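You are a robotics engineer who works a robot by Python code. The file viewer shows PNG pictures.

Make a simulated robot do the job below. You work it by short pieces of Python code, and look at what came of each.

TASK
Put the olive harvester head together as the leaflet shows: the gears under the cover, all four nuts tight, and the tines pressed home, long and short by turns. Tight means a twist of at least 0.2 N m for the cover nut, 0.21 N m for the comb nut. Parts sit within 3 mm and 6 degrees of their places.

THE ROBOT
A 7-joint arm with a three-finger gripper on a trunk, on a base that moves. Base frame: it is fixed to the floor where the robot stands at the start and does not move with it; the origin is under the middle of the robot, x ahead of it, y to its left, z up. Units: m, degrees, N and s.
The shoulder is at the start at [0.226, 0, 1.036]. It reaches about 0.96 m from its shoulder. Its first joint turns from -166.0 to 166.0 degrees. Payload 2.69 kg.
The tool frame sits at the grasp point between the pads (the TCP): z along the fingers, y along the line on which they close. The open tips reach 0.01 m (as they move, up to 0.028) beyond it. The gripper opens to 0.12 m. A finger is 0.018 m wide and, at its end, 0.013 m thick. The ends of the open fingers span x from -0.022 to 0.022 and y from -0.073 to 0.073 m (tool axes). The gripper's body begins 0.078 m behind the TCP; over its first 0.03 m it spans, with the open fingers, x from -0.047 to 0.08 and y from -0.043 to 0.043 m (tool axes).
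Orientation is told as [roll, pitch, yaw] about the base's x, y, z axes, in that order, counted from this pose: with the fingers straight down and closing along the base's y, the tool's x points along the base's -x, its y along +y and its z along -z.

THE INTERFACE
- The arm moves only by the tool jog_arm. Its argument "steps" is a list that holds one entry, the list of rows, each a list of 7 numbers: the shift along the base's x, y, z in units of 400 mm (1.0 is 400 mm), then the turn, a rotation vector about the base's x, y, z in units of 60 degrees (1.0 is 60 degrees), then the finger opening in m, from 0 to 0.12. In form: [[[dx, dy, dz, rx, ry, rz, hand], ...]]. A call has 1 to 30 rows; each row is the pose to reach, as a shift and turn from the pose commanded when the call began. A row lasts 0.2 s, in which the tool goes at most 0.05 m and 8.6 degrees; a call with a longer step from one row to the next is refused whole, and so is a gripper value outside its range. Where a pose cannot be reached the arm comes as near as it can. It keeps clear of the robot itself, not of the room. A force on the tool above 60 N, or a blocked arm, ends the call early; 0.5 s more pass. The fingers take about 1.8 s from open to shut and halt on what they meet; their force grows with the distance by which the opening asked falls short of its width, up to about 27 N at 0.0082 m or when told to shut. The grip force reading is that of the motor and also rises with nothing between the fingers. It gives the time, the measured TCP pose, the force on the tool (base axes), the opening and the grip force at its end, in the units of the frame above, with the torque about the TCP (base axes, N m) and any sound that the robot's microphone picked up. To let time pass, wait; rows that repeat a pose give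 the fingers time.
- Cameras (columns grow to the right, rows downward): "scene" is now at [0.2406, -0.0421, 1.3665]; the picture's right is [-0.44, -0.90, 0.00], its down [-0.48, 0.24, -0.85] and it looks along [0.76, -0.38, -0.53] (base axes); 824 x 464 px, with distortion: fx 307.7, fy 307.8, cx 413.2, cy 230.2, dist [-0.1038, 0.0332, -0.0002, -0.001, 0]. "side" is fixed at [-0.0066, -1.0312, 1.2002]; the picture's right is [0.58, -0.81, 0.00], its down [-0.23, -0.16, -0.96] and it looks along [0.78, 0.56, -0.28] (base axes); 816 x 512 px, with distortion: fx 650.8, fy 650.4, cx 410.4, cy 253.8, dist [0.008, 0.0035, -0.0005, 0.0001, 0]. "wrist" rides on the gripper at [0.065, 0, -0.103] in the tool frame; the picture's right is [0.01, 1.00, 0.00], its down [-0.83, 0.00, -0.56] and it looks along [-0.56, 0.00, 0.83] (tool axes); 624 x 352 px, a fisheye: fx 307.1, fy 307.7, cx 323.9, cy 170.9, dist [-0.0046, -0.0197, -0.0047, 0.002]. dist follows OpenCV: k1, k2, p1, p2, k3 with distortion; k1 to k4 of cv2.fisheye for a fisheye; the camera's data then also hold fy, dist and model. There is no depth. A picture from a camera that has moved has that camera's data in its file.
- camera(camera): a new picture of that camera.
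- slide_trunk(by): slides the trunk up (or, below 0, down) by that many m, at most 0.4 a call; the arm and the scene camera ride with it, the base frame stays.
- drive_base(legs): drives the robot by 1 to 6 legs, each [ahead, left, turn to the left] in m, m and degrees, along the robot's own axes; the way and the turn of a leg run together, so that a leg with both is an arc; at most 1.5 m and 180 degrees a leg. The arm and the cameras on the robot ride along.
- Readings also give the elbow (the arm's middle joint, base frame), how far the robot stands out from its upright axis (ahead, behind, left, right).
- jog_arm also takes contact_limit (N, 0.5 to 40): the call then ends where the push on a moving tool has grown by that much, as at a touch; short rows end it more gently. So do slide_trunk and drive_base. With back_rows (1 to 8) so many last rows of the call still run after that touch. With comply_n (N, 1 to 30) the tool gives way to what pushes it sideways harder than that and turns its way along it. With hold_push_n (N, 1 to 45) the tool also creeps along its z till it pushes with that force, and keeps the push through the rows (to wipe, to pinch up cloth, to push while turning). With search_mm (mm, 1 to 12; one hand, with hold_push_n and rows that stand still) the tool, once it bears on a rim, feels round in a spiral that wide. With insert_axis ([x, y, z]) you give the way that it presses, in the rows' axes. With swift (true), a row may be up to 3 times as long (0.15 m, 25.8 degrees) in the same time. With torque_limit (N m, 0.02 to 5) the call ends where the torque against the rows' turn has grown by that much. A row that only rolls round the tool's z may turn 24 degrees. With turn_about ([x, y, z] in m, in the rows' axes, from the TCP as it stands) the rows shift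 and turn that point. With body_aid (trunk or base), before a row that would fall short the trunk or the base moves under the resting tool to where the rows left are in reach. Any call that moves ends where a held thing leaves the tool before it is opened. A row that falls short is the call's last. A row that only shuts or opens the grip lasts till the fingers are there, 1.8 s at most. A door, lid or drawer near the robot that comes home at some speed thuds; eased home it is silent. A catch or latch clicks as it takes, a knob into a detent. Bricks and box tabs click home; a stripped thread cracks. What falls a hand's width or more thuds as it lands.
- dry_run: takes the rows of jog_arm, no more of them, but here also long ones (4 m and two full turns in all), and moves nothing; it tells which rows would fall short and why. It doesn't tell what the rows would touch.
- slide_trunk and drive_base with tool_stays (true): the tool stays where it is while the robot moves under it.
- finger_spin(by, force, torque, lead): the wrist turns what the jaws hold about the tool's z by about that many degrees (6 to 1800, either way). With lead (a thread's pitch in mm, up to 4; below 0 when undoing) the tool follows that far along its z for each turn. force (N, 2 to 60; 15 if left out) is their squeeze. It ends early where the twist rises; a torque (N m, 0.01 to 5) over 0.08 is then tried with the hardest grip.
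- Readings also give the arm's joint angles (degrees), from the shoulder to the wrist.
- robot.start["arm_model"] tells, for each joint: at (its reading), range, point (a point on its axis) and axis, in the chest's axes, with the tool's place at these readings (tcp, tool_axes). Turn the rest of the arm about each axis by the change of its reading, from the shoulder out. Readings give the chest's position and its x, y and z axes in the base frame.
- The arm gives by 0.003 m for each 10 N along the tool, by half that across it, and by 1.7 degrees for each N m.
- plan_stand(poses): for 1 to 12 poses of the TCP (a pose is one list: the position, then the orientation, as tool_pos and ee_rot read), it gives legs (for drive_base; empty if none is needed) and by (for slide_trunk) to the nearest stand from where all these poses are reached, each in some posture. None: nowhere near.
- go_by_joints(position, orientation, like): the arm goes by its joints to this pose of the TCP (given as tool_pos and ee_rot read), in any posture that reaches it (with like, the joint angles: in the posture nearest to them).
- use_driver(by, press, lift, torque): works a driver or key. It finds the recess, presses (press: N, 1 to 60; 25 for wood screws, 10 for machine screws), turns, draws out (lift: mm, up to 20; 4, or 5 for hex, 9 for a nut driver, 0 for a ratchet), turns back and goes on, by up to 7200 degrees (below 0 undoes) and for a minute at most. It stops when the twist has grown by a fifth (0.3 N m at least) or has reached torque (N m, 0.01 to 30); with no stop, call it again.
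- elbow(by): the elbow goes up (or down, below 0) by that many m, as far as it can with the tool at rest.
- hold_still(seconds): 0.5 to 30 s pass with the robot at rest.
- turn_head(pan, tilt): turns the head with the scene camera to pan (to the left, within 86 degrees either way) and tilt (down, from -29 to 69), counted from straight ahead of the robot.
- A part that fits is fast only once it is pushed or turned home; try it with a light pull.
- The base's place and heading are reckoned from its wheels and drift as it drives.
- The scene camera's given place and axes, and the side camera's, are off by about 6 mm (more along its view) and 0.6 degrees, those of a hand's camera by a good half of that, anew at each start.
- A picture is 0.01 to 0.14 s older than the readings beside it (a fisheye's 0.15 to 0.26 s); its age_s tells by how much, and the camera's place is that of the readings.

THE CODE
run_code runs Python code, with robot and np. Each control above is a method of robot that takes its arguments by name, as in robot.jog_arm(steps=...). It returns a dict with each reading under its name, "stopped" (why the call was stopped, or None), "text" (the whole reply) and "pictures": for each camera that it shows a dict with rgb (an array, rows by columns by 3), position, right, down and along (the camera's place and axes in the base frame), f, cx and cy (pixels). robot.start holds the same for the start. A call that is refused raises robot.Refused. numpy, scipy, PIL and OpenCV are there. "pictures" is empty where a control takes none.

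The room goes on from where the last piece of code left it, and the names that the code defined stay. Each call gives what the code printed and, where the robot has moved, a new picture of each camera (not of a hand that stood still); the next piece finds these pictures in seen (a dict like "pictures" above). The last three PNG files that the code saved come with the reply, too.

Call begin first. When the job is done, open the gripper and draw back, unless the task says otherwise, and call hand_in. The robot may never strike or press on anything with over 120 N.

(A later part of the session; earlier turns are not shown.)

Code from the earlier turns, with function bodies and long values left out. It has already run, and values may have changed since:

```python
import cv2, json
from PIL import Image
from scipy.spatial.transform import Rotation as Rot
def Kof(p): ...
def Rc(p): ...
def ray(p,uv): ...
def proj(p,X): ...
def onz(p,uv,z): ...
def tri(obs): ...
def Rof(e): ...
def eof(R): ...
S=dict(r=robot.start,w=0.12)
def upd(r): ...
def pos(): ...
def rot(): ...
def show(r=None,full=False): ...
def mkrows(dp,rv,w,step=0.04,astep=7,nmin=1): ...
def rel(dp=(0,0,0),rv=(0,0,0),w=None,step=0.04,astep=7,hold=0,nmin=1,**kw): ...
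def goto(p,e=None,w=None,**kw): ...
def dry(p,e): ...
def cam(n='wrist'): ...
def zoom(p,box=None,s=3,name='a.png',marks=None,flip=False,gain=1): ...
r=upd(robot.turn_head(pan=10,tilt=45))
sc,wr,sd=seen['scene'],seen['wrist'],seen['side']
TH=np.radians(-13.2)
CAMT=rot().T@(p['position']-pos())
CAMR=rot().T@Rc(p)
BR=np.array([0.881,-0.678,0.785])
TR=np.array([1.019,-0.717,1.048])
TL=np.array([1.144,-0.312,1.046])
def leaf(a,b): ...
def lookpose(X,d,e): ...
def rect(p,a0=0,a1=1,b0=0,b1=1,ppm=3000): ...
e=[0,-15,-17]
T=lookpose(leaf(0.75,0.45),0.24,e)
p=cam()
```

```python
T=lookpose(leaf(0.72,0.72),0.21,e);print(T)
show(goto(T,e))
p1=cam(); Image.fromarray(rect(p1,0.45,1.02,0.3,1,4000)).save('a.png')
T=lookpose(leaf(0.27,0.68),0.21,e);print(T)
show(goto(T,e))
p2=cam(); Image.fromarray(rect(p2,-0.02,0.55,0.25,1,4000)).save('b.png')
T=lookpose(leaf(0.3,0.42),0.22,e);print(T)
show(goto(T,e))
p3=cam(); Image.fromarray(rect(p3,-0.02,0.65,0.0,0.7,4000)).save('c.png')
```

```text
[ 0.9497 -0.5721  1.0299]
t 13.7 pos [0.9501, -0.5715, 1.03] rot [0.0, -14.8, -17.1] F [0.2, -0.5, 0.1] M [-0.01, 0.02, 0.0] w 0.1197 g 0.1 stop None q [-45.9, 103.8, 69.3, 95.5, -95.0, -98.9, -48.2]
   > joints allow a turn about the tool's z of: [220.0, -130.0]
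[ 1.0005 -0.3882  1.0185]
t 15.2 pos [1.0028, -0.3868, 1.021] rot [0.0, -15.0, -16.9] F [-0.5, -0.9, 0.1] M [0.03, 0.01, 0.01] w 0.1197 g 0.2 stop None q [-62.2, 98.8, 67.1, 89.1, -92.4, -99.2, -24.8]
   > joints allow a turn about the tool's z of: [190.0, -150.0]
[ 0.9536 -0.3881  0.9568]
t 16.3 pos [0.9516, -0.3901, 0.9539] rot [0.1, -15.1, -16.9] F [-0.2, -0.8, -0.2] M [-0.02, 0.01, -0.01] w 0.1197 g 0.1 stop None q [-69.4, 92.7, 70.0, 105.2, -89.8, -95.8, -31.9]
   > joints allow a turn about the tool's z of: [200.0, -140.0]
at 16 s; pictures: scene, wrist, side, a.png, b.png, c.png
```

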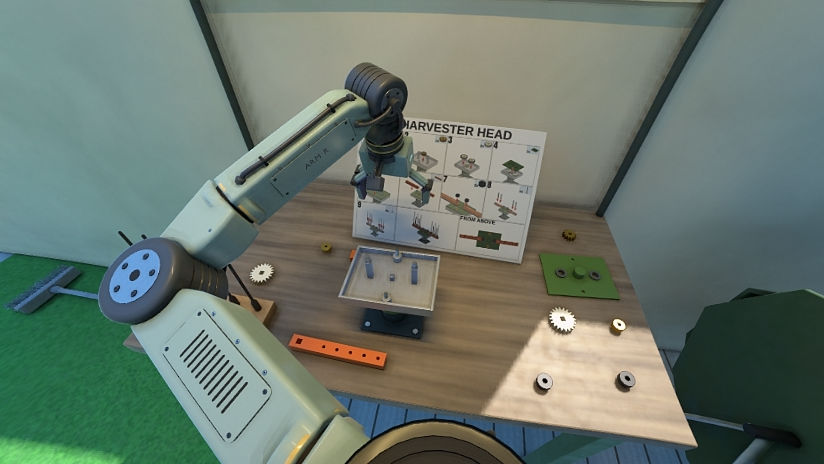

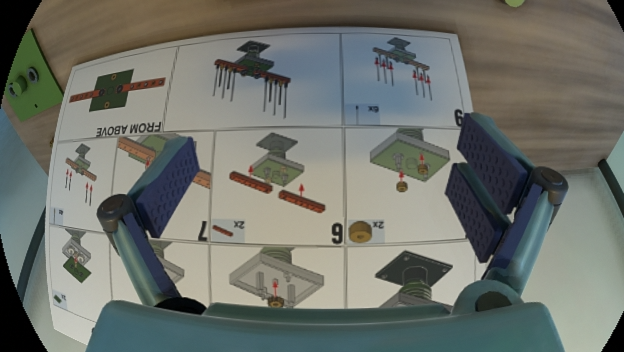

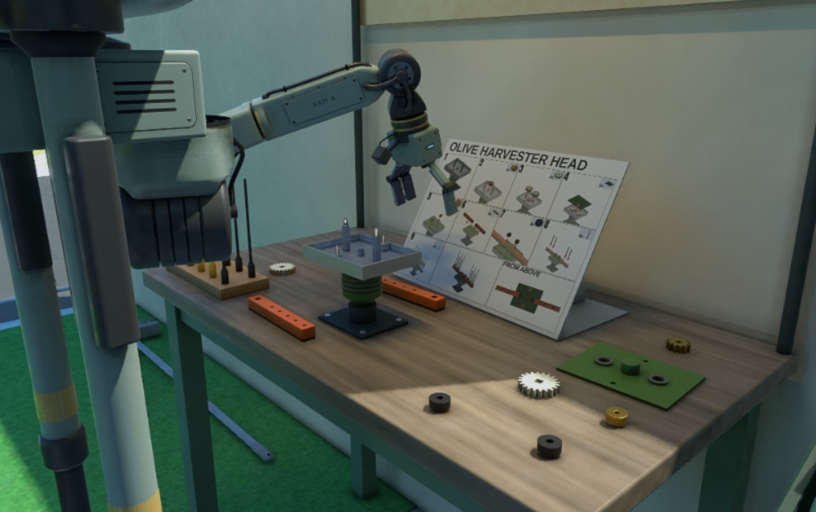

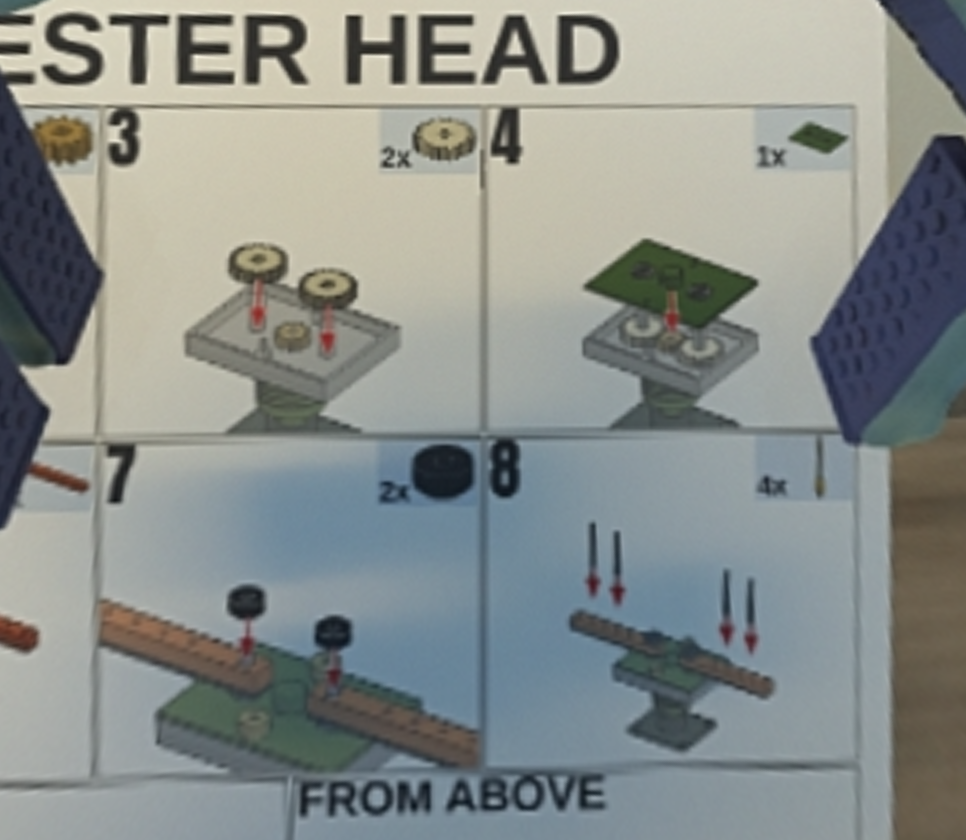

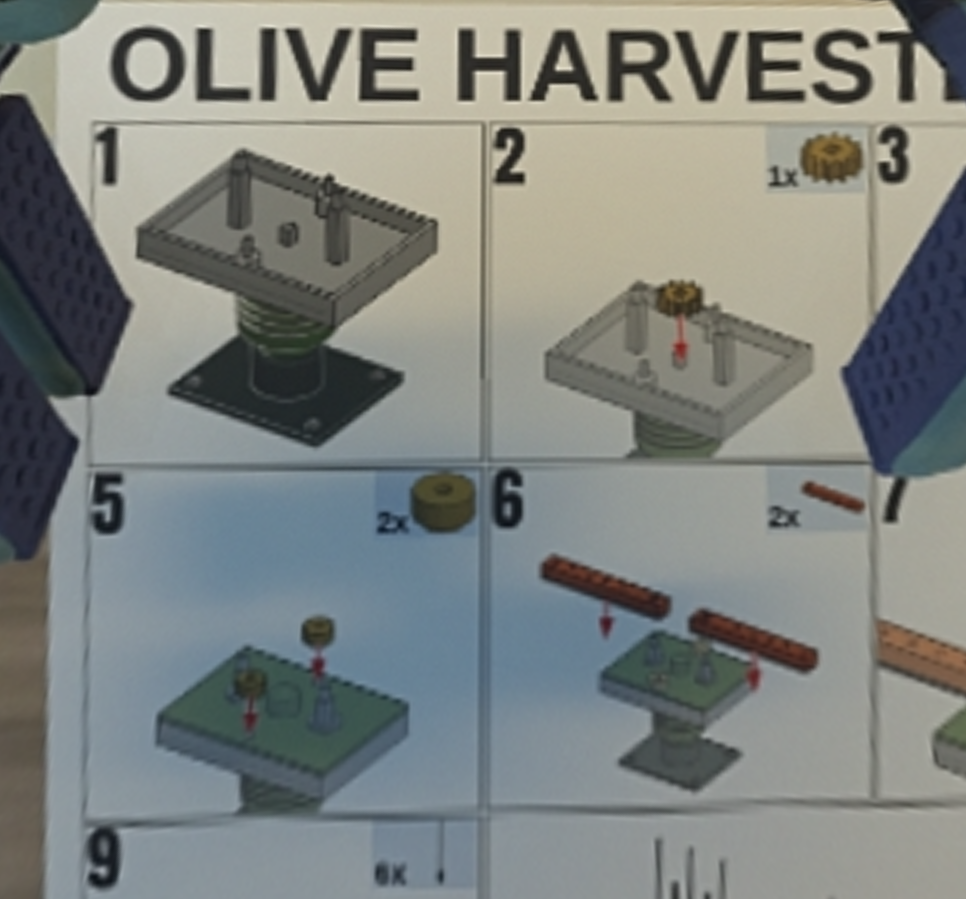

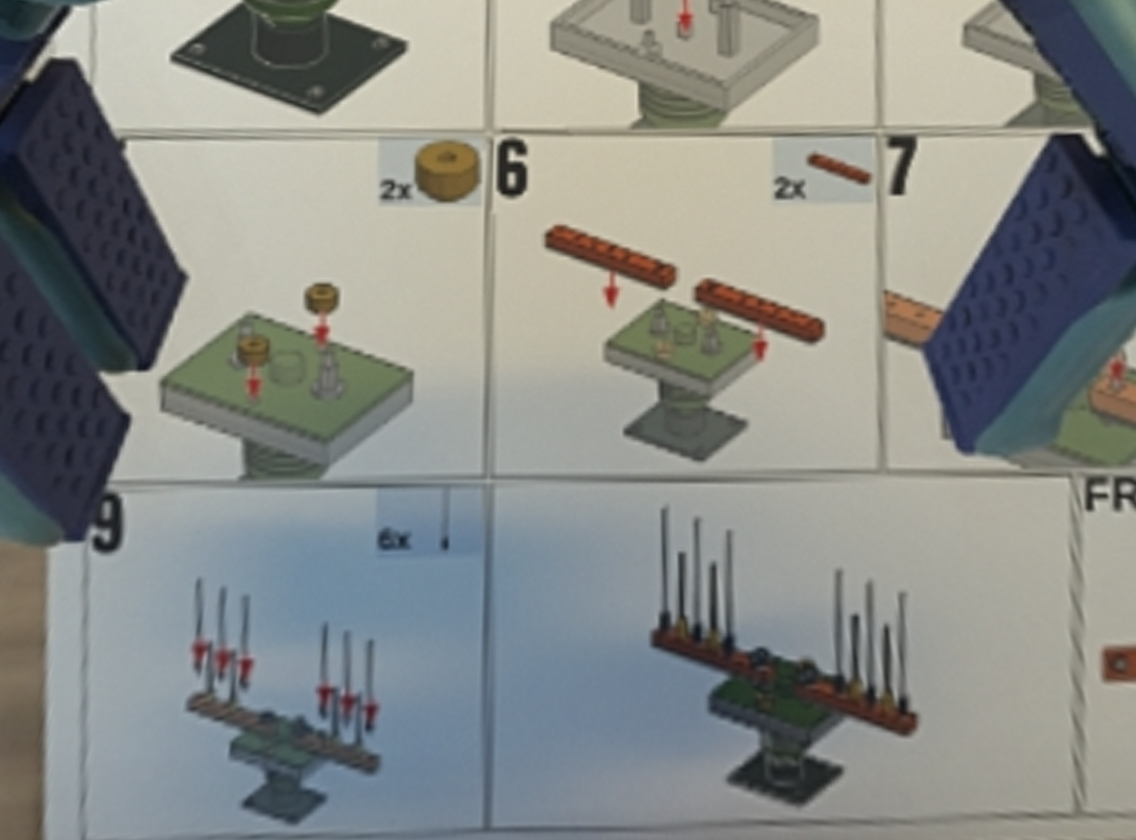

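```python
import pickle,time
C=dict(p=pos(),R=rot(),n=1)
LOG=[]
def resync():
    C['p']=pos();C['R']=rot();C['n']=1
def fuse():
    n=C['n']=min(C['n']+1,8)
    d=pos()-C['p']; rv=Rot.from_matrix(rot()@C['R'].T).as_rotvec()
    LOG.append((C['p'].copy(),d,np.degrees(rv)))
    if np.linalg.norm(d)>0.004 or np.linalg.norm(rv)>0.03:
        print('!! off by',d,np.degrees(rv)); resync(); return
    C['p']=C['p']+d/n; C['R']=Rot.from_rotvec(rv/n).as_matrix()@C['R']
def rel(dp=(0,0,0),rv=(0,0,0),w=None,step=0.04,astep=7,hold=1,nmin=1,free=True,**kw):
    if w is None: w=S['w']
    S['w']=w
    rows=mkrows(dp,rv,w,step,astep,nmin)
    if len(rows)+hold>30:
        k=int(np.ceil(len(rows)/(30-hold-1)))
        for i in range(k):
            r=rel(np.array(dp)/k,np.array(rv)/k,w,step,astep,hold if i==k-1 else 0,free=free,**kw)
            if r['stopped']: break
        return r
    rows+= [rows[-1]]*hold
    r=upd(robot.jog_arm(steps=[[[float(x) for x in row] for row in rows]],**kw))
    C['p']=C['p']+np.array(dp); C['R']=Rot.from_rotvec(np.array(rv,float),degrees=True).as_matrix()@C['R']
    if r['stopped'] or any(k in kw for k in ('hold_push_n','comply_n')): resync()
    elif free and hold>0: fuse()
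    return r
def goto(p=None,e=None,w=None,**kw):
    if np.isscalar(e): e=[0,0,e]
    rv=np.zeros(3) if e is None else Rot.from_matrix(Rof(e)@C['R'].T).as_rotvec(degrees=True)
    return rel(np.zeros(3) if p is None else np.array(p)-C['p'],rv,w,**kw)
PICS=[]
def snap(tag=''):
    r=robot.camera(camera='wrist'); p=dict(r['pictures']['wrist'])
    upd(r)
    p['tp']=pos();p['tR']=rot();p['cp']=C['p'].copy();p['cR']=C['R'].copy();p['tag']=tag;p['w']=S['r']['width'];p['id']=len(PICS)
    PICS.append(p); return p
print(robot.camera(camera='wrist')['text'])
HC=np.array([0.777,-0.374,0.89])
show(goto([0.9,-0.39,1.04],[0,0,-13]))
for e_,d in [([0,0,-13],0.26),([0,10,-13],0.24),([0,15,-13],0.2),([0,0,-50],0.26),([0,0,-90],0.26),([0,0,-13],0.30),([0,0,25],0.26),([0,0,65],0.26)]:
    T=lookpose(HC,d,e_); T[2]=max(T[2],0.975)
    r=goto(T,e_); p=snap('cal'); print(p['id'],T,LOG[-1][1]*1000,LOG[-1][2],r['joint angles'],r['stopped'])
def sheet(ps,name='a.png',cols=3):
    ims=[p['rgb'] for p in ps]
    while len(ims)%cols: ims.append(ims[0]*0)
    Image.fromarray(np.vstack([np.hstack(ims[i:i+cols]) for i in range(0,len(ims),cols)])).save(name)
sheet(PICS)
```

```text
taken
t 17.5 pos [0.9021, -0.3875, 1.0416] rot [-0.1, 0.0, -13.1] F [-0.1, 0.1, 0.0] M [-0.01, 0.01, -0.01] w 0.1197 g 0.2 stop None q [-67.8, 108.7, 70.4, 95.9, -111.5, -106.4, -34.6]
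   > joints allow a turn about the tool's z of: [210.0, -90.0]
0 [ 0.6995 -0.3557  1.0036] [-2.0559  0.7773 -0.594 ] [-0.1129 -0.4871 -0.1   ] [-97.3, 104.4, 56.4, 134.6, -124.2, -101.7, -45.4] None
1 [ 0.7277 -0.3621  0.9974] [-1.504  -1.7539  1.4087] [-0.124   0.3367 -0.0648] [-87.8, 108.0, 65.8, 125.0, -126.2, -105.3, -44.7] None
2 [ 0.7495 -0.3671  0.975 ] [-1.2396  0.8816 -0.9   ] [ 0.0903  0.3897 -0.1   ] [-82.5, 108.2, 73.4, 120.4, -124.5, -105.7, -43.5] None
3 [ 0.7261 -0.3127  1.0036] [ 0.9026 -0.7004  3.706 ] [ 0.0641 -0.0767 -0.2   ] [-99.9, 105.2, 60.3, 128.2, -120.7, -102.3, 1.4] None
4 [ 0.7774 -0.2943  1.0036] [2.6905 1.5216 0.206 ] [-0.2     0.2    -0.0003] [-94.5, 104.8, 65.6, 119.1, -115.7, -103.1, 46.0] None
5 [ 0.6778 -0.3508  1.0369] [-2.2993 -1.3169  0.63  ] [0.2395 0.1505 0.2997] [-103.6, 111.5, 51.8, 133.0, -132.2, -100.0, -41.2] None
6 [ 0.7046 -0.4073  1.0036] [ 0.1862 -0.4976 -0.794 ] [-0.0422  0.0907 -0.1   ] [-90.8, 112.1, 59.1, 134.0, -127.2, -94.7, -88.9] None
7 [ 0.743  -0.446   1.0036] [-1.4554 -1.1599 -1.294 ] [0.1748 0.1395 0.3002] [-78.9, 111.8, 63.5, 128.0, -123.4, -95.9, -134.4] None
at 31 s; pictures: scene, wrist, side, a.png
```

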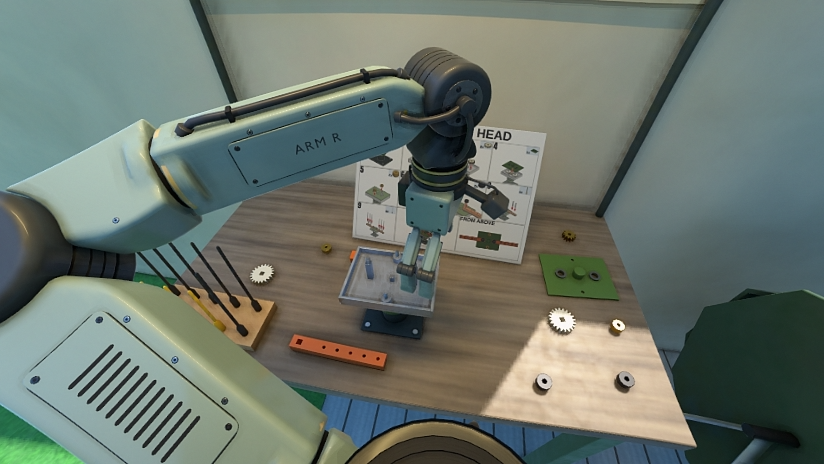

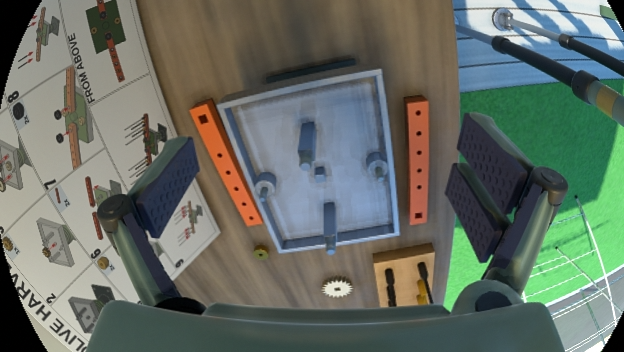

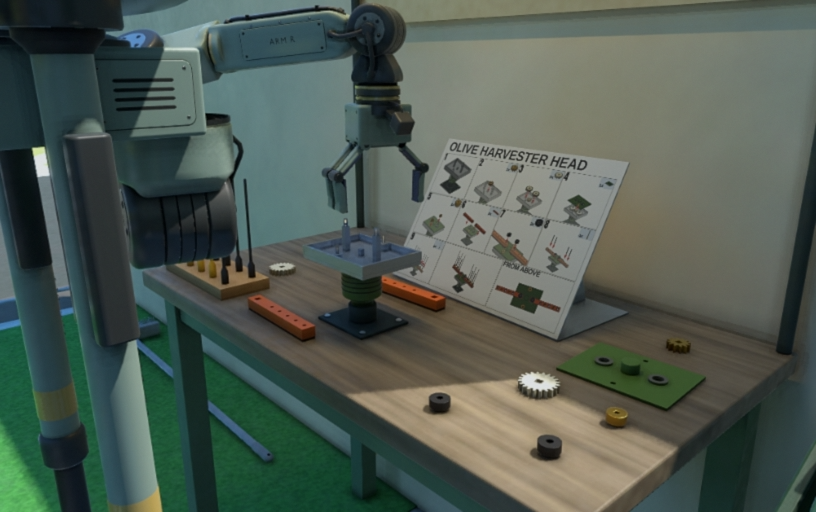

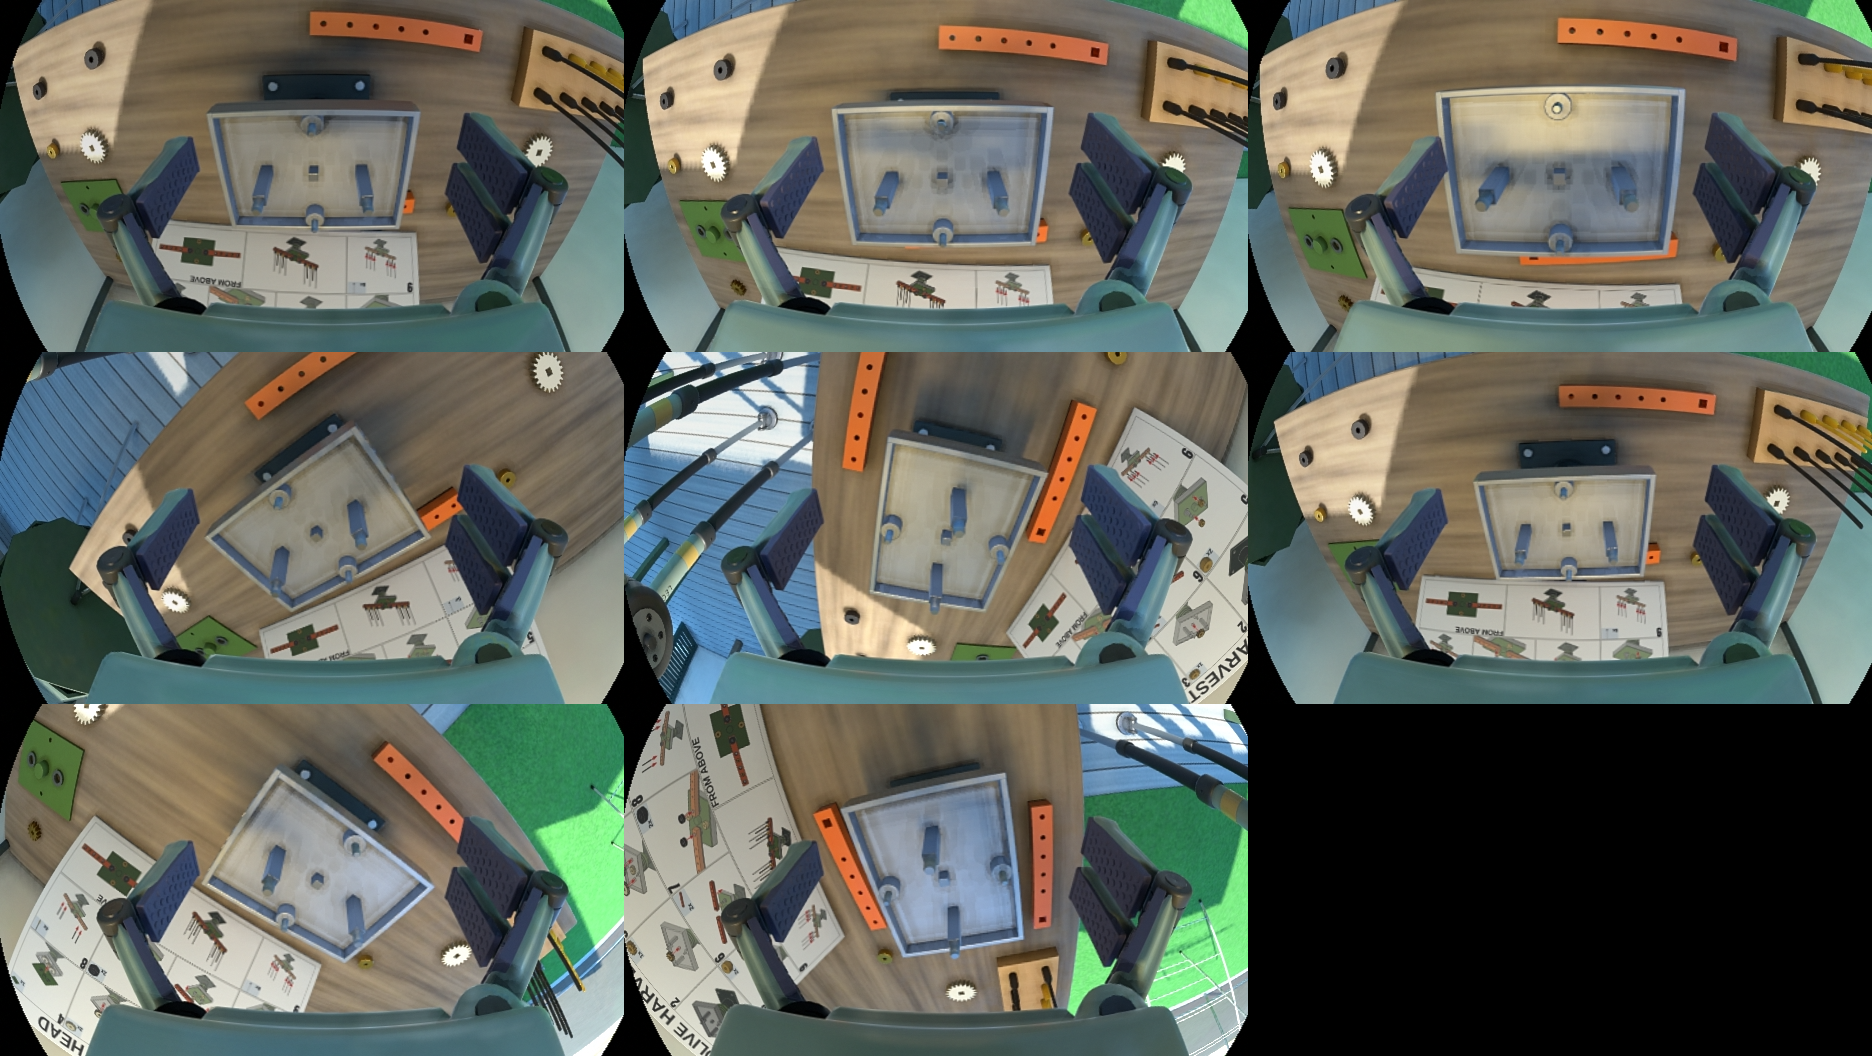

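```python
for p in PICS:
    print(p['id'],p['tR'].T@(p['position']-p['tp'])*1000, Rot.from_matrix(CAMR.T@p['tR'].T@Rc(p)).as_rotvec(degrees=True),(p['tp']-p['cp'])*1000,p['age_s'])
print(S['r']['elbow'])
def ortho(p,cx,cy,z,W,H,ppm=4000,yaw=-13.2):
    # top view of plane z: up = n direction, right = -t
    a=np.radians(yaw);n=np.array([np.cos(a),np.sin(a),0]);t=np.array([-np.sin(a),np.cos(a),0])
    w=int(W*ppm);h=int(H*ppm)
    U,V=np.meshgrid((np.arange(w)-(w-1)/2)/ppm,(np.arange(h)-(h-1)/2)/ppm)
    X=np.array([cx,cy,z])-U.reshape(-1,1)*t-V.reshape(-1,1)*n
    uv=proj(p,X).reshape(h,w,2).astype(np.float32)
    im=cv2.remap(p['rgb'],uv[...,0],uv[...,1],cv2.INTER_CUBIC)
    f=lambda u,v: np.array([cx,cy,z])-np.outer((np.atleast_1d(u)-(w-1)/2)/ppm,t)-np.outer((np.atleast_1d(v)-(h-1)/2)/ppm,n)
    return im,f
ims=[ortho(p,0.777,-0.374,0.895,0.22,0.18,2500)[0] for p in PICS]
Image.fromarray(np.vstack([np.hstack(ims[:3]),np.hstack(ims[3:6]),np.hstack(ims[6:8]+[ims[0]*0])])).save('a.png')
zoom(PICS[2],(170,70,460,280),5,'b.png')
```

```text
0 [  64.0674   -0.0296 -105.3631] [0.0243 0.0543 0.0304] [-1.3706  0.5182 -0.396 ] 0.244
1 [  65.0779    0.8033 -102.2145] [-0.1887 -0.0545 -0.1171] [-1.128  -1.3154  1.0565] 0.245
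2 [  65.3061    0.5341 -102.8504] [-0.1379  0.0998 -0.0306] [-0.9917  0.7053 -0.72  ] 0.246
3 [  64.7098   -0.3129 -103.1007] [-0.0441  0.1199  0.0556] [ 0.7522 -0.5836  3.0883] 0.248
4 [  62.9366   -0.9638 -104.2176] [-0.0443 -0.0795 -0.1707] [2.3062 1.3043 0.1766] 0.233
5 [  63.7471   -0.3918 -103.5801] [-0.1207 -0.1123 -0.1567] [-2.0119 -1.1523  0.5513] 0.236
6 [  63.623    -1.531  -103.6891] [-0.1213  0.0745  0.0474] [ 0.1629 -0.4354 -0.6948] 0.238
7 [  63.3215    0.1017 -103.3109] [-0.0715 -0.1209  0.1282] [-1.2735 -1.0149 -1.1323] 0.257
[0.5854, -0.1244, 1.1817]
at 31 s; pictures: a.png, b.png
```

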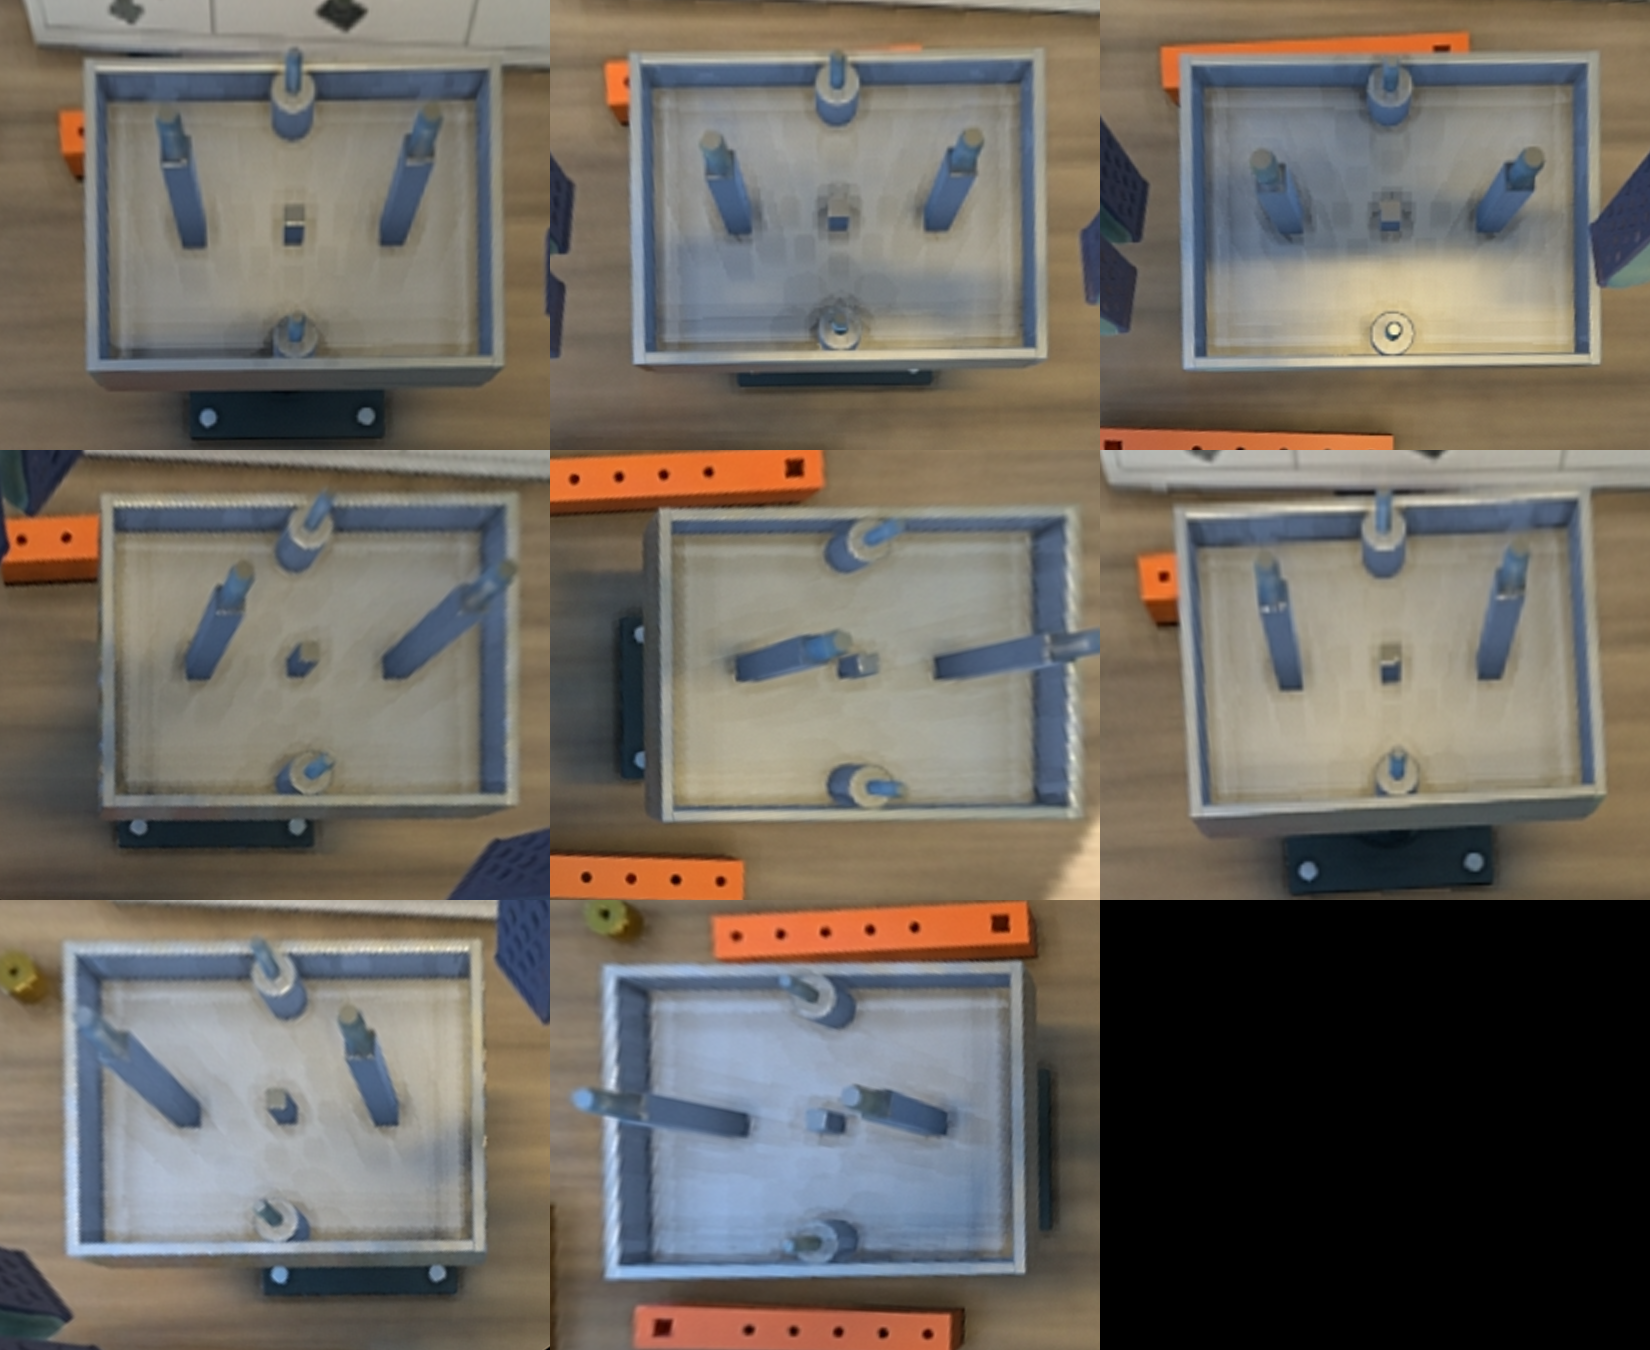

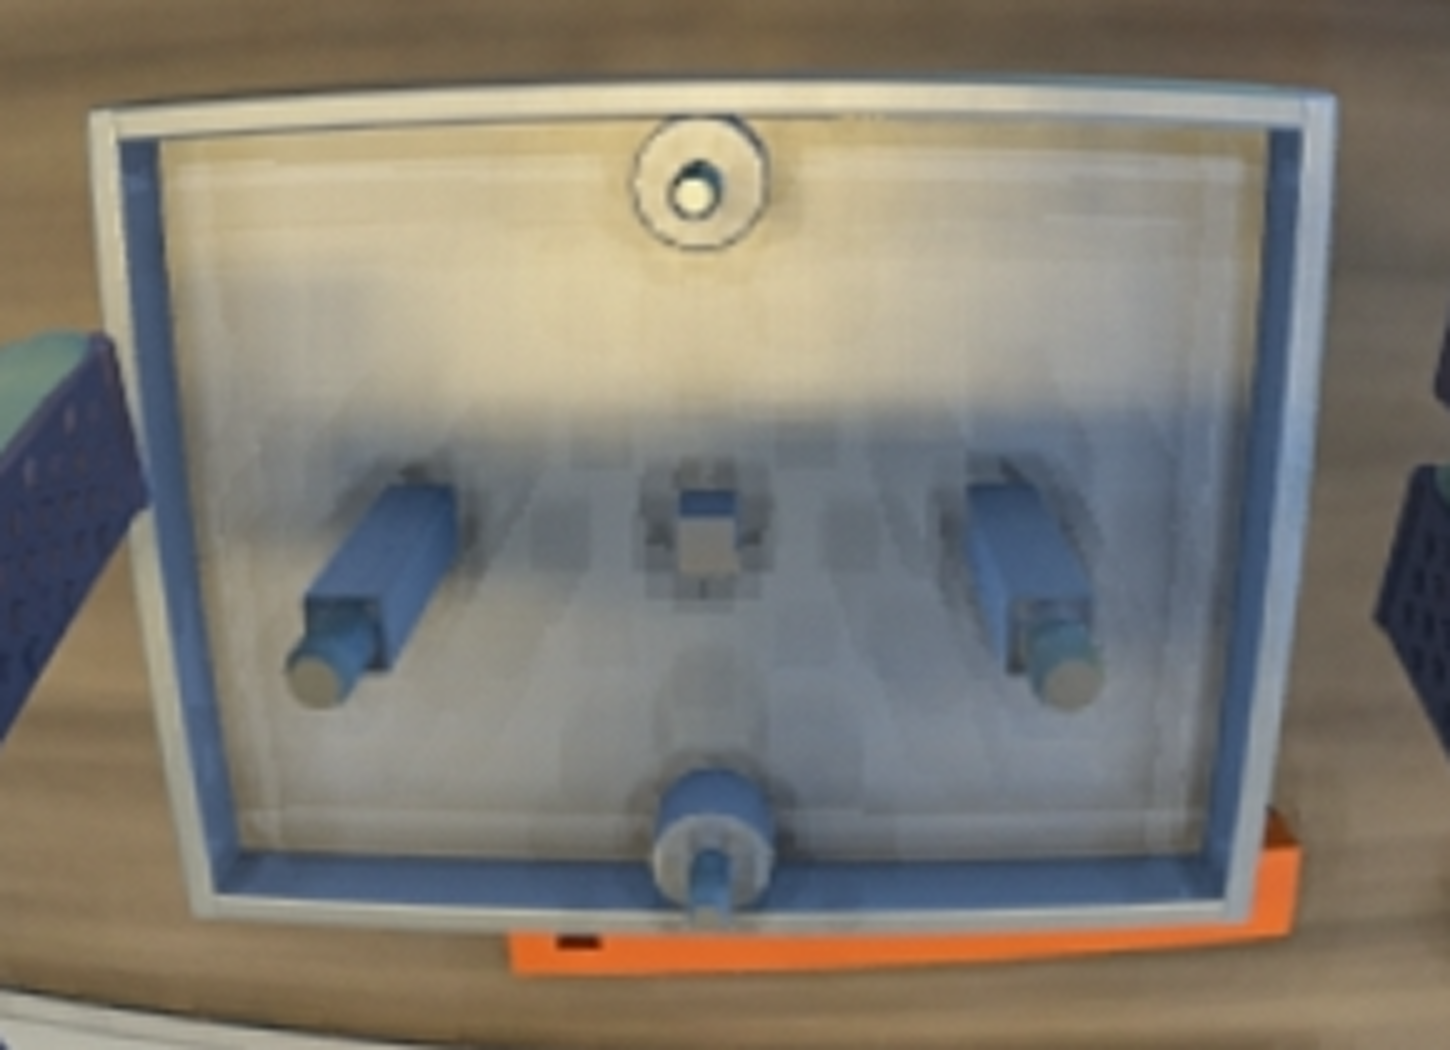

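```python
def snap(tag='',wait=0.6):
    if wait: upd(robot.hold_still(seconds=wait))
    r=robot.camera(camera='wrist'); p=dict(r['pictures']['wrist'])
    p['tp']=pos();p['tR']=rot();p['cp']=C['p'].copy();p['cR']=C['R'].copy();p['tag']=tag;p['w']=S['r']['width'];p['id']=len(PICS);p['q']=S['r']['joint angles']
    PICS.append(p); return p
PICS.clear()
for e_,d in [([0,0,65],0.26),([0,10,25],0.24),([0,0,-13],0.30),([0,0,-13],0.24),([0,15,-13],0.2),([10,10,-13],0.25),([-10,10,-13],0.25),([0,0,-50],0.26),([0,0,-90],0.26),([0,0,-140],0.26)]:
    T=lookpose(HC,d,e_); T[2]=max(T[2],0.98)
    r=goto(T,e_); a=pos(); p=snap('cal'); print(p['id'],(a-p['cp'])*1000,(p['tp']-p['cp'])*1000,(p['position']-p['cp']-p['cR']@[0.065,0,-0.103])*1000,Rot.from_matrix(Rc(p)@CAMR.T@p['cR'].T).as_rotvec(degrees=True),r['elbow'],r['stopped'])
show(goto([0.75,-0.37,1.02],-13))
sheet(PICS)
```

```text
0 [-1.886  -1.2774 -0.9573] [-1.886  -1.2774 -0.9573] [-0.3619 -1.046   1.2427] [0.181  0.0936 0.1115] [0.5854, -0.1244, 1.1817] None
1 [-0.4867 -0.255   0.2701] [-0.4867 -0.355   0.3701] [ 1.7874 -0.0112  1.3277] [-0.0053  0.0786  0.1471] [0.5624, -0.0941, 1.1412] None
2 [-0.8744  0.9477  0.8138] [-0.8744  0.9477  1.0138] [-1.115   1.4362  1.6421] [-0.3117 -0.045   0.0337] [0.4743, -0.076, 1.1535] None
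3 [-0.8612  0.5464  2.751 ] [-0.8612  0.5464  2.751 ] [-1.2934  1.0706  2.2794] [-0.1758 -0.1938 -0.0024] [0.4969, -0.0731, 1.1401] None
4 [-1.3472 -1.0661  1.3125] [-1.1472 -1.1661  1.1125] [0.6924 0.1672 2.5831] [-0.059   0.0047 -0.0104] [0.5763, -0.1087, 1.1603] None
5 [ 2.968  -0.6775 -0.4787] [ 2.968  -0.2775 -0.7787] [ 3.0034 -1.1448 -1.0118] [-0.0635 -0.0096  0.265 ] [0.5673, -0.1158, 1.1927] None
6 [ 1.6563 -0.7042  1.4015] [ 1.6563 -0.6042  1.2015] [ 0.8749 -0.0781  1.2976] [ 0.0648  0.0417 -0.0136] [0.5161, -0.075, 1.1405] None
7 [ 1.1398 -1.2253  0.8802] [ 0.9398 -1.4253  0.9802] [ 0.374  -1.8283  1.0661] [ 0.036   0.0271 -0.1077] [0.4754, -0.0689, 1.1486] None
8 [-0.9708 -1.2061  0.8802] [-0.2708 -0.2061  1.4802] [ 0.8883 -0.4611  1.3519] [-0.0095  0.0743  0.3205] [0.5016, -0.0773, 1.1458] None
9 [-0.5253  0.2602 -1.3948] [-0.3253  0.1602 -1.3948] [ 0.1056  1.9001 -1.7664] [-0.0591  0.1528 -0.1414] [0.5687, -0.1019, 1.1471] None
t 54.1 pos [0.7497, -0.3713, 1.0208] rot [0.2, 0.0, -12.9] F [-0.5, 0.9, -0.3] M [0.01, -0.05, -0.02] w 0.1197 g 0.0 stop None q [-90.9, 111.5, 62.1, 125.2, -123.6, -98.3, -42.4]
   > joints allow a turn about the tool's z of: [220.0, 0.0]
at 54 s; pictures: scene, wrist, side, a.png
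```

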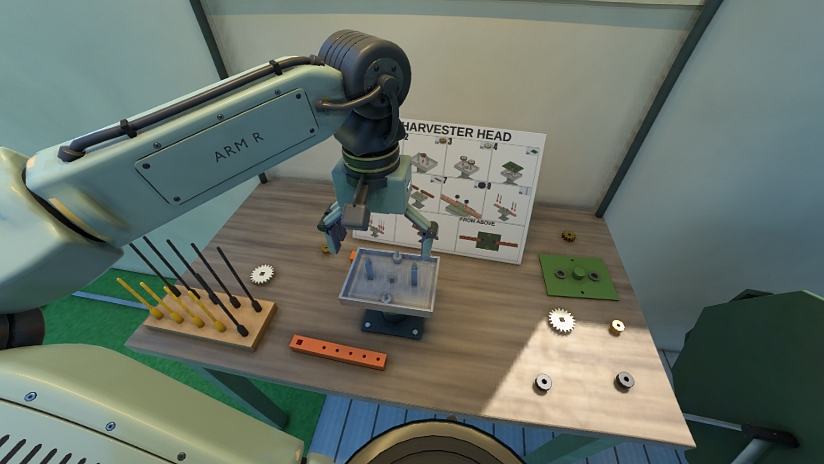

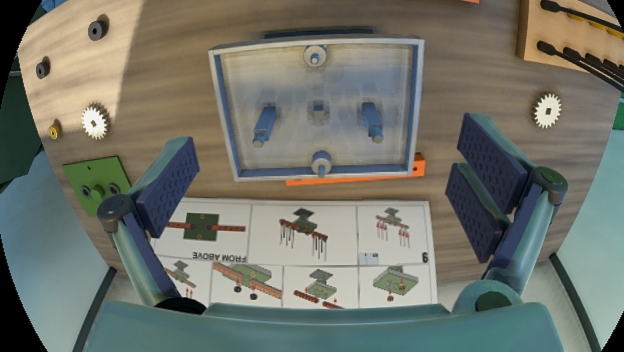

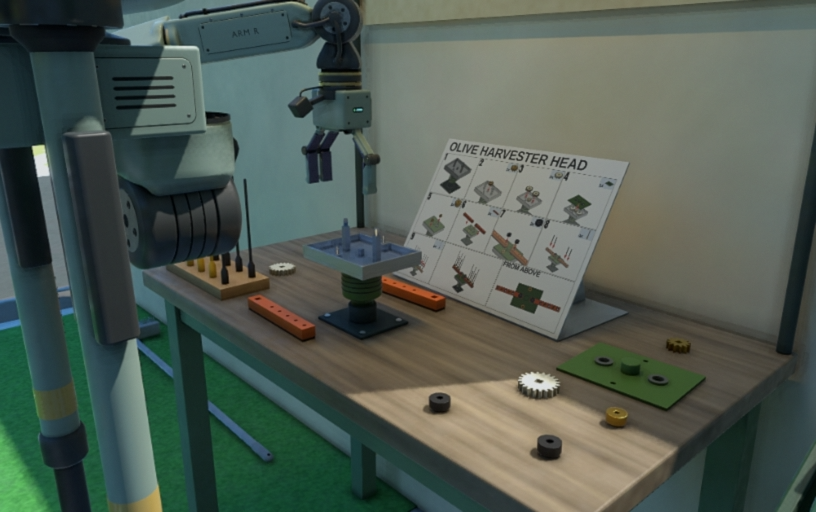

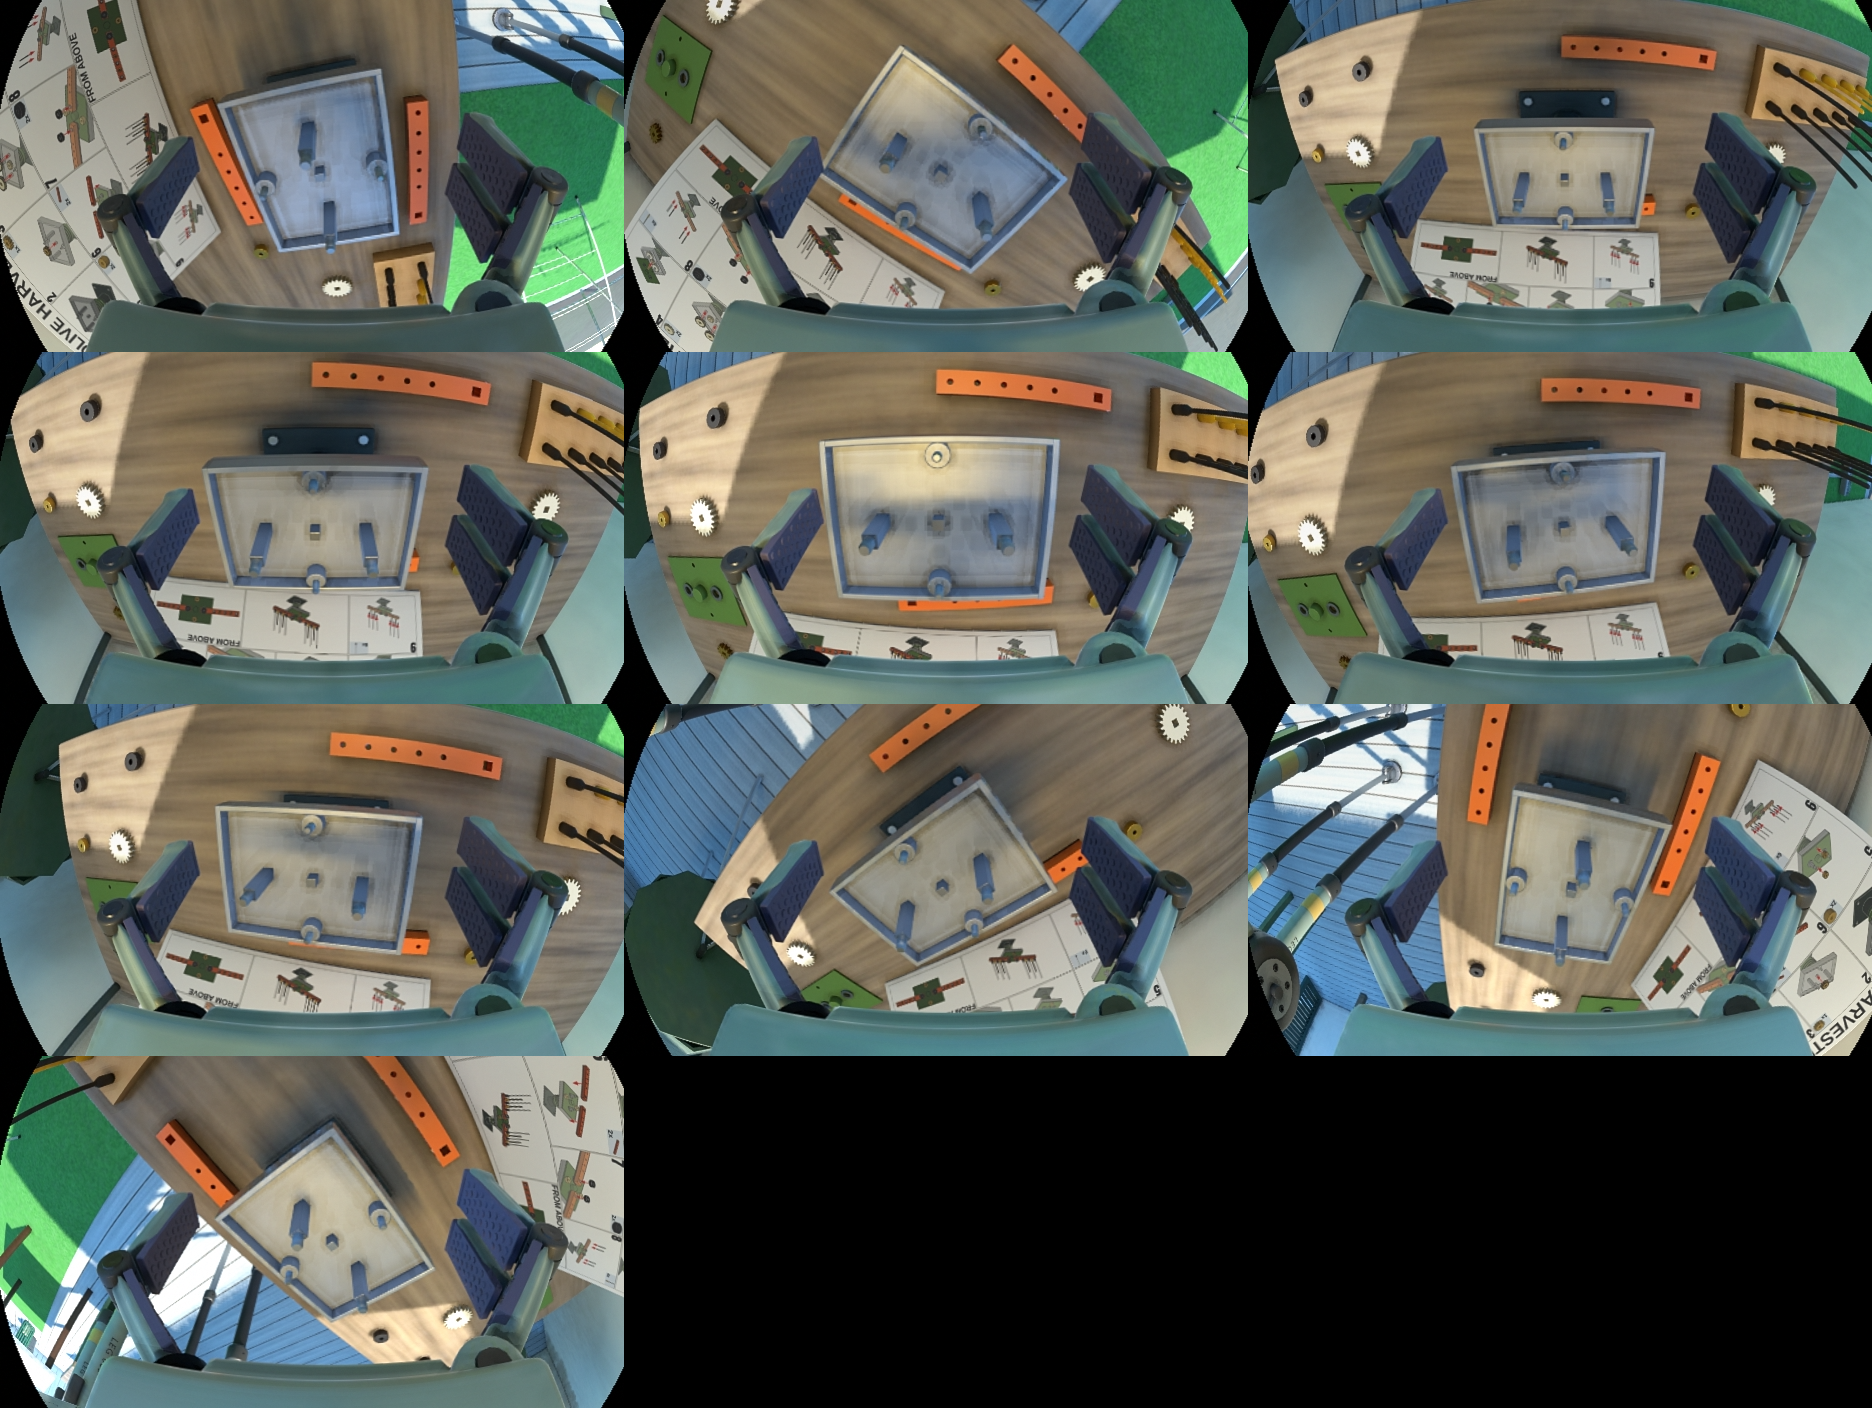

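```python
from scipy.optimize import least_squares
from scipy.ndimage import map_coordinates, gaussian_filter
def withpose(p,pos_,R):
    q=dict(p);q['position']=pos_;q['right'],q['down'],q['along']=R[:,0],R[:,1],R[:,2];return q
def fr(yaw):
    a=np.radians(yaw);return np.array([[np.cos(a),-np.sin(a),0],[np.sin(a),np.cos(a),0],[0,0,1]])
def edges(p,X,D,rng=3,sign=None,chan=None,minG=4):
    # X points, D tangents; returns measured uv, normals, strength
    uv=proj(p,X).reshape(-1,2);t=proj(p,X+D*1e-4).reshape(-1,2)-uv;t/=np.linalg.norm(t,axis=1,keepdims=True)+1e-12
    n=np.c_[-t[:,1],t[:,0]]
    s=np.arange(-rng-0.5,rng+0.51,0.125)
    im=p['rgb'].astype(np.float32)
    if chan is not None: im=(im@np.array(chan,np.float32))[...,None]
    prof=0
    for o in (-1,0,1):
        P=uv[:,None]+s[None,:,None]*n[:,None]+o*0.7*t[:,None]
        prof=prof+np.stack([map_coordinates(im[...,c],[P[...,1],P[...,0]],order=1,mode='nearest') for c in range(im.shape[2])],-1)/3
    from scipy.ndimage import gaussian_filter1d
    g=gaussian_filter1d(prof,4,axis=1,order=1)*8
    G=np.linalg.norm(g,axis=2) if sign is None else sign*g.mean(2)
    G=G[:,4:-4];ss=s[4:-4]
    k=G.argmax(1);ok=(k>0)&(k<len(ss)-1);k=np.clip(k,1,len(ss)-2);i=np.arange(len(k))
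    a,b,c=G[i,k-1],G[i,k],G[i,k+1]
    off=ss[k]+0.125*0.5*(a-c)/np.minimum(a-2*b+c,-1e-9)
    ok&=(b>minG)&(uv[:,0]>2)&(uv[:,0]<im.shape[1]-3)&(uv[:,1]>2)&(uv[:,1]<im.shape[0]-3)
    return uv+off[:,None]*n,n,ok
def rectpts(a,b,N=24,m=0.93):
    s=np.linspace(-m,m,N);o=np.ones(N);z=0*o
    X=np.r_[np.c_[a*o,b*s,z],np.c_[-a*s,b*o,z],np.c_[-a*o,-b*s,z],np.c_[a*s,-b*o,z]]
    D=np.r_[np.c_[z,o,z],np.c_[-o,z,z],np.c_[z,-o,z],np.c_[o,z,z]]
    return X,D
FM=np.zeros((352,624),np.uint8)
cv2.fillPoly(FM,[np.array([(90,205),(160,140),(195,132),(205,175),(165,235),(210,298),(440,298),(470,262),(440,205),(444,160),(460,108),(490,110),(575,175),(530,290),(570,352),(75,352),(130,290)])],1)
FM2=np.zeros((352,624),np.uint8)
cv2.fillPoly(FM2,[np.array([(90,205),(160,140),(195,132),(205,175),(165,235),(210,298),(130,300)]),np.array([(440,298),(470,262),(440,205),(444,160),(460,108),(490,110),(575,175),(530,300)]),np.array([(0,296),(624,296),(624,352),(0,352)])],1)
def free(uv,M=None):
    M=FM2 if M is None else M
    u=np.clip(np.round(uv[:,0]).astype(int),0,623);v=np.clip(np.round(uv[:,1]).astype(int),0,351);return M[v,u]==0
# corners: near-right, near-left, far-left, far-right
cl={0:[(382,69),(399,235),(275,252),(217,103)],2:[(227,128),(406,128),(390,228),(243,227)],3:[(203,116),(428,115),(405,235),(231,237)],4:[(196,90),(435,87),(420,247),(214,247)],
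    7:[(207,187),(358,75),(432,185),(292,259)],8:[(247,243),(267,85),(419,121),(368,256)],9:[(363,261),(217,163),(332,71),(434,211)]}
cl[9]=[(335,262),(217,163),(332,71),(434,211)]
CT0=np.array([0.065,0,-0.103])
def campose(p,he,d=np.zeros(6),src='c'):
    P,R=(p['cp'],p['cR']) if src=='c' else (p['tp'],p['tR'])
    R=Rot.from_rotvec(d[3:]).as_matrix()@R;P=P+d[:3]
    return withpose(p,P+R@(CT0+he[:3]),R@CAMR@Rot.from_rotvec(he[3:]).as_matrix())
def f(x,src):
    h=x[:6];he=x[6:12];X=np.array([[-1,-1,0],[-1,1,0],[1,1,0],[1,-1,0]])*[h[4],h[5],0]@fr(h[3]).T+h[:3]
    return np.r_[np.concatenate([(proj(campose(PICS[i],he,src=src),X)-cl[i]).ravel() for i in cl]),he[:3]/0.004,he[3:]/0.007]
for src in 'ct':
    s=least_squares(f,np.r_[0.777,-0.374,0.895,-13,0.062,0.082,np.zeros(6)],args=(src,),loss='soft_l1',x_scale='jac');print(s.x,np.round(s.fun,1))
x0=s.x
```

```text
[  0.7767  -0.381    0.9054 -12.5146   0.058    0.0774  -0.0004  -0.0028   0.0004   0.0051   0.0044   0.0001] [-0.9 -0.7  0.  -2.6  5.2 -1.1  2.3  0.8  0.2  0.2  0.2 -0.8  0.2 -1.6  3.1 -0.5 -1.5 -0.   1.3 -0.5 -0.4  2.7 -1.   0.7 -0.2 -0.1 -0.1  0.8 -1.4
 -0.9  1.2 -0.7 -0.6  0.9 -0.5  0.9  0.7  1.6  1.5  2.5  0.8 -1.7  0.1  0.7  5.3  0.1 -4.9  3.4 -4.8  2.  -2.1 -2.4  0.2 -1.1 -0.9 -0.4 -0.1 -0.7
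  0.1  0.7  0.6  0. ]
[  0.7763  -0.3819   0.9081 -12.7028   0.0578   0.0775  -0.0004  -0.0021  -0.0005   0.0025   0.       0.0039] [-2.2  0.5 -0.8 -0.9  4.3  0.5  0.2  2.5 -0.7  0.4 -0.5 -0.6 -0.2 -2.   2.6 -1.1 -1.8 -0.3 -0.2 -1.  -1.2  1.2 -1.1 -1.1  0.4  0.2  1.4  1.  -0.1
 -1.1  2.  -1.  -1.4  0.2 -1.  -1.1  0.9 -0.1  1.2  1.7  1.4 -1.8  0.6  0.9  5.2  0.1 -4.9  3.2 -2.6  3.  -1.1 -0.9  1.5 -0.1  1.5  0.9 -0.1 -0.5
 -0.1  0.4  0.   0.6]
at 54 s; pictures: none, as the robot has not moved
```

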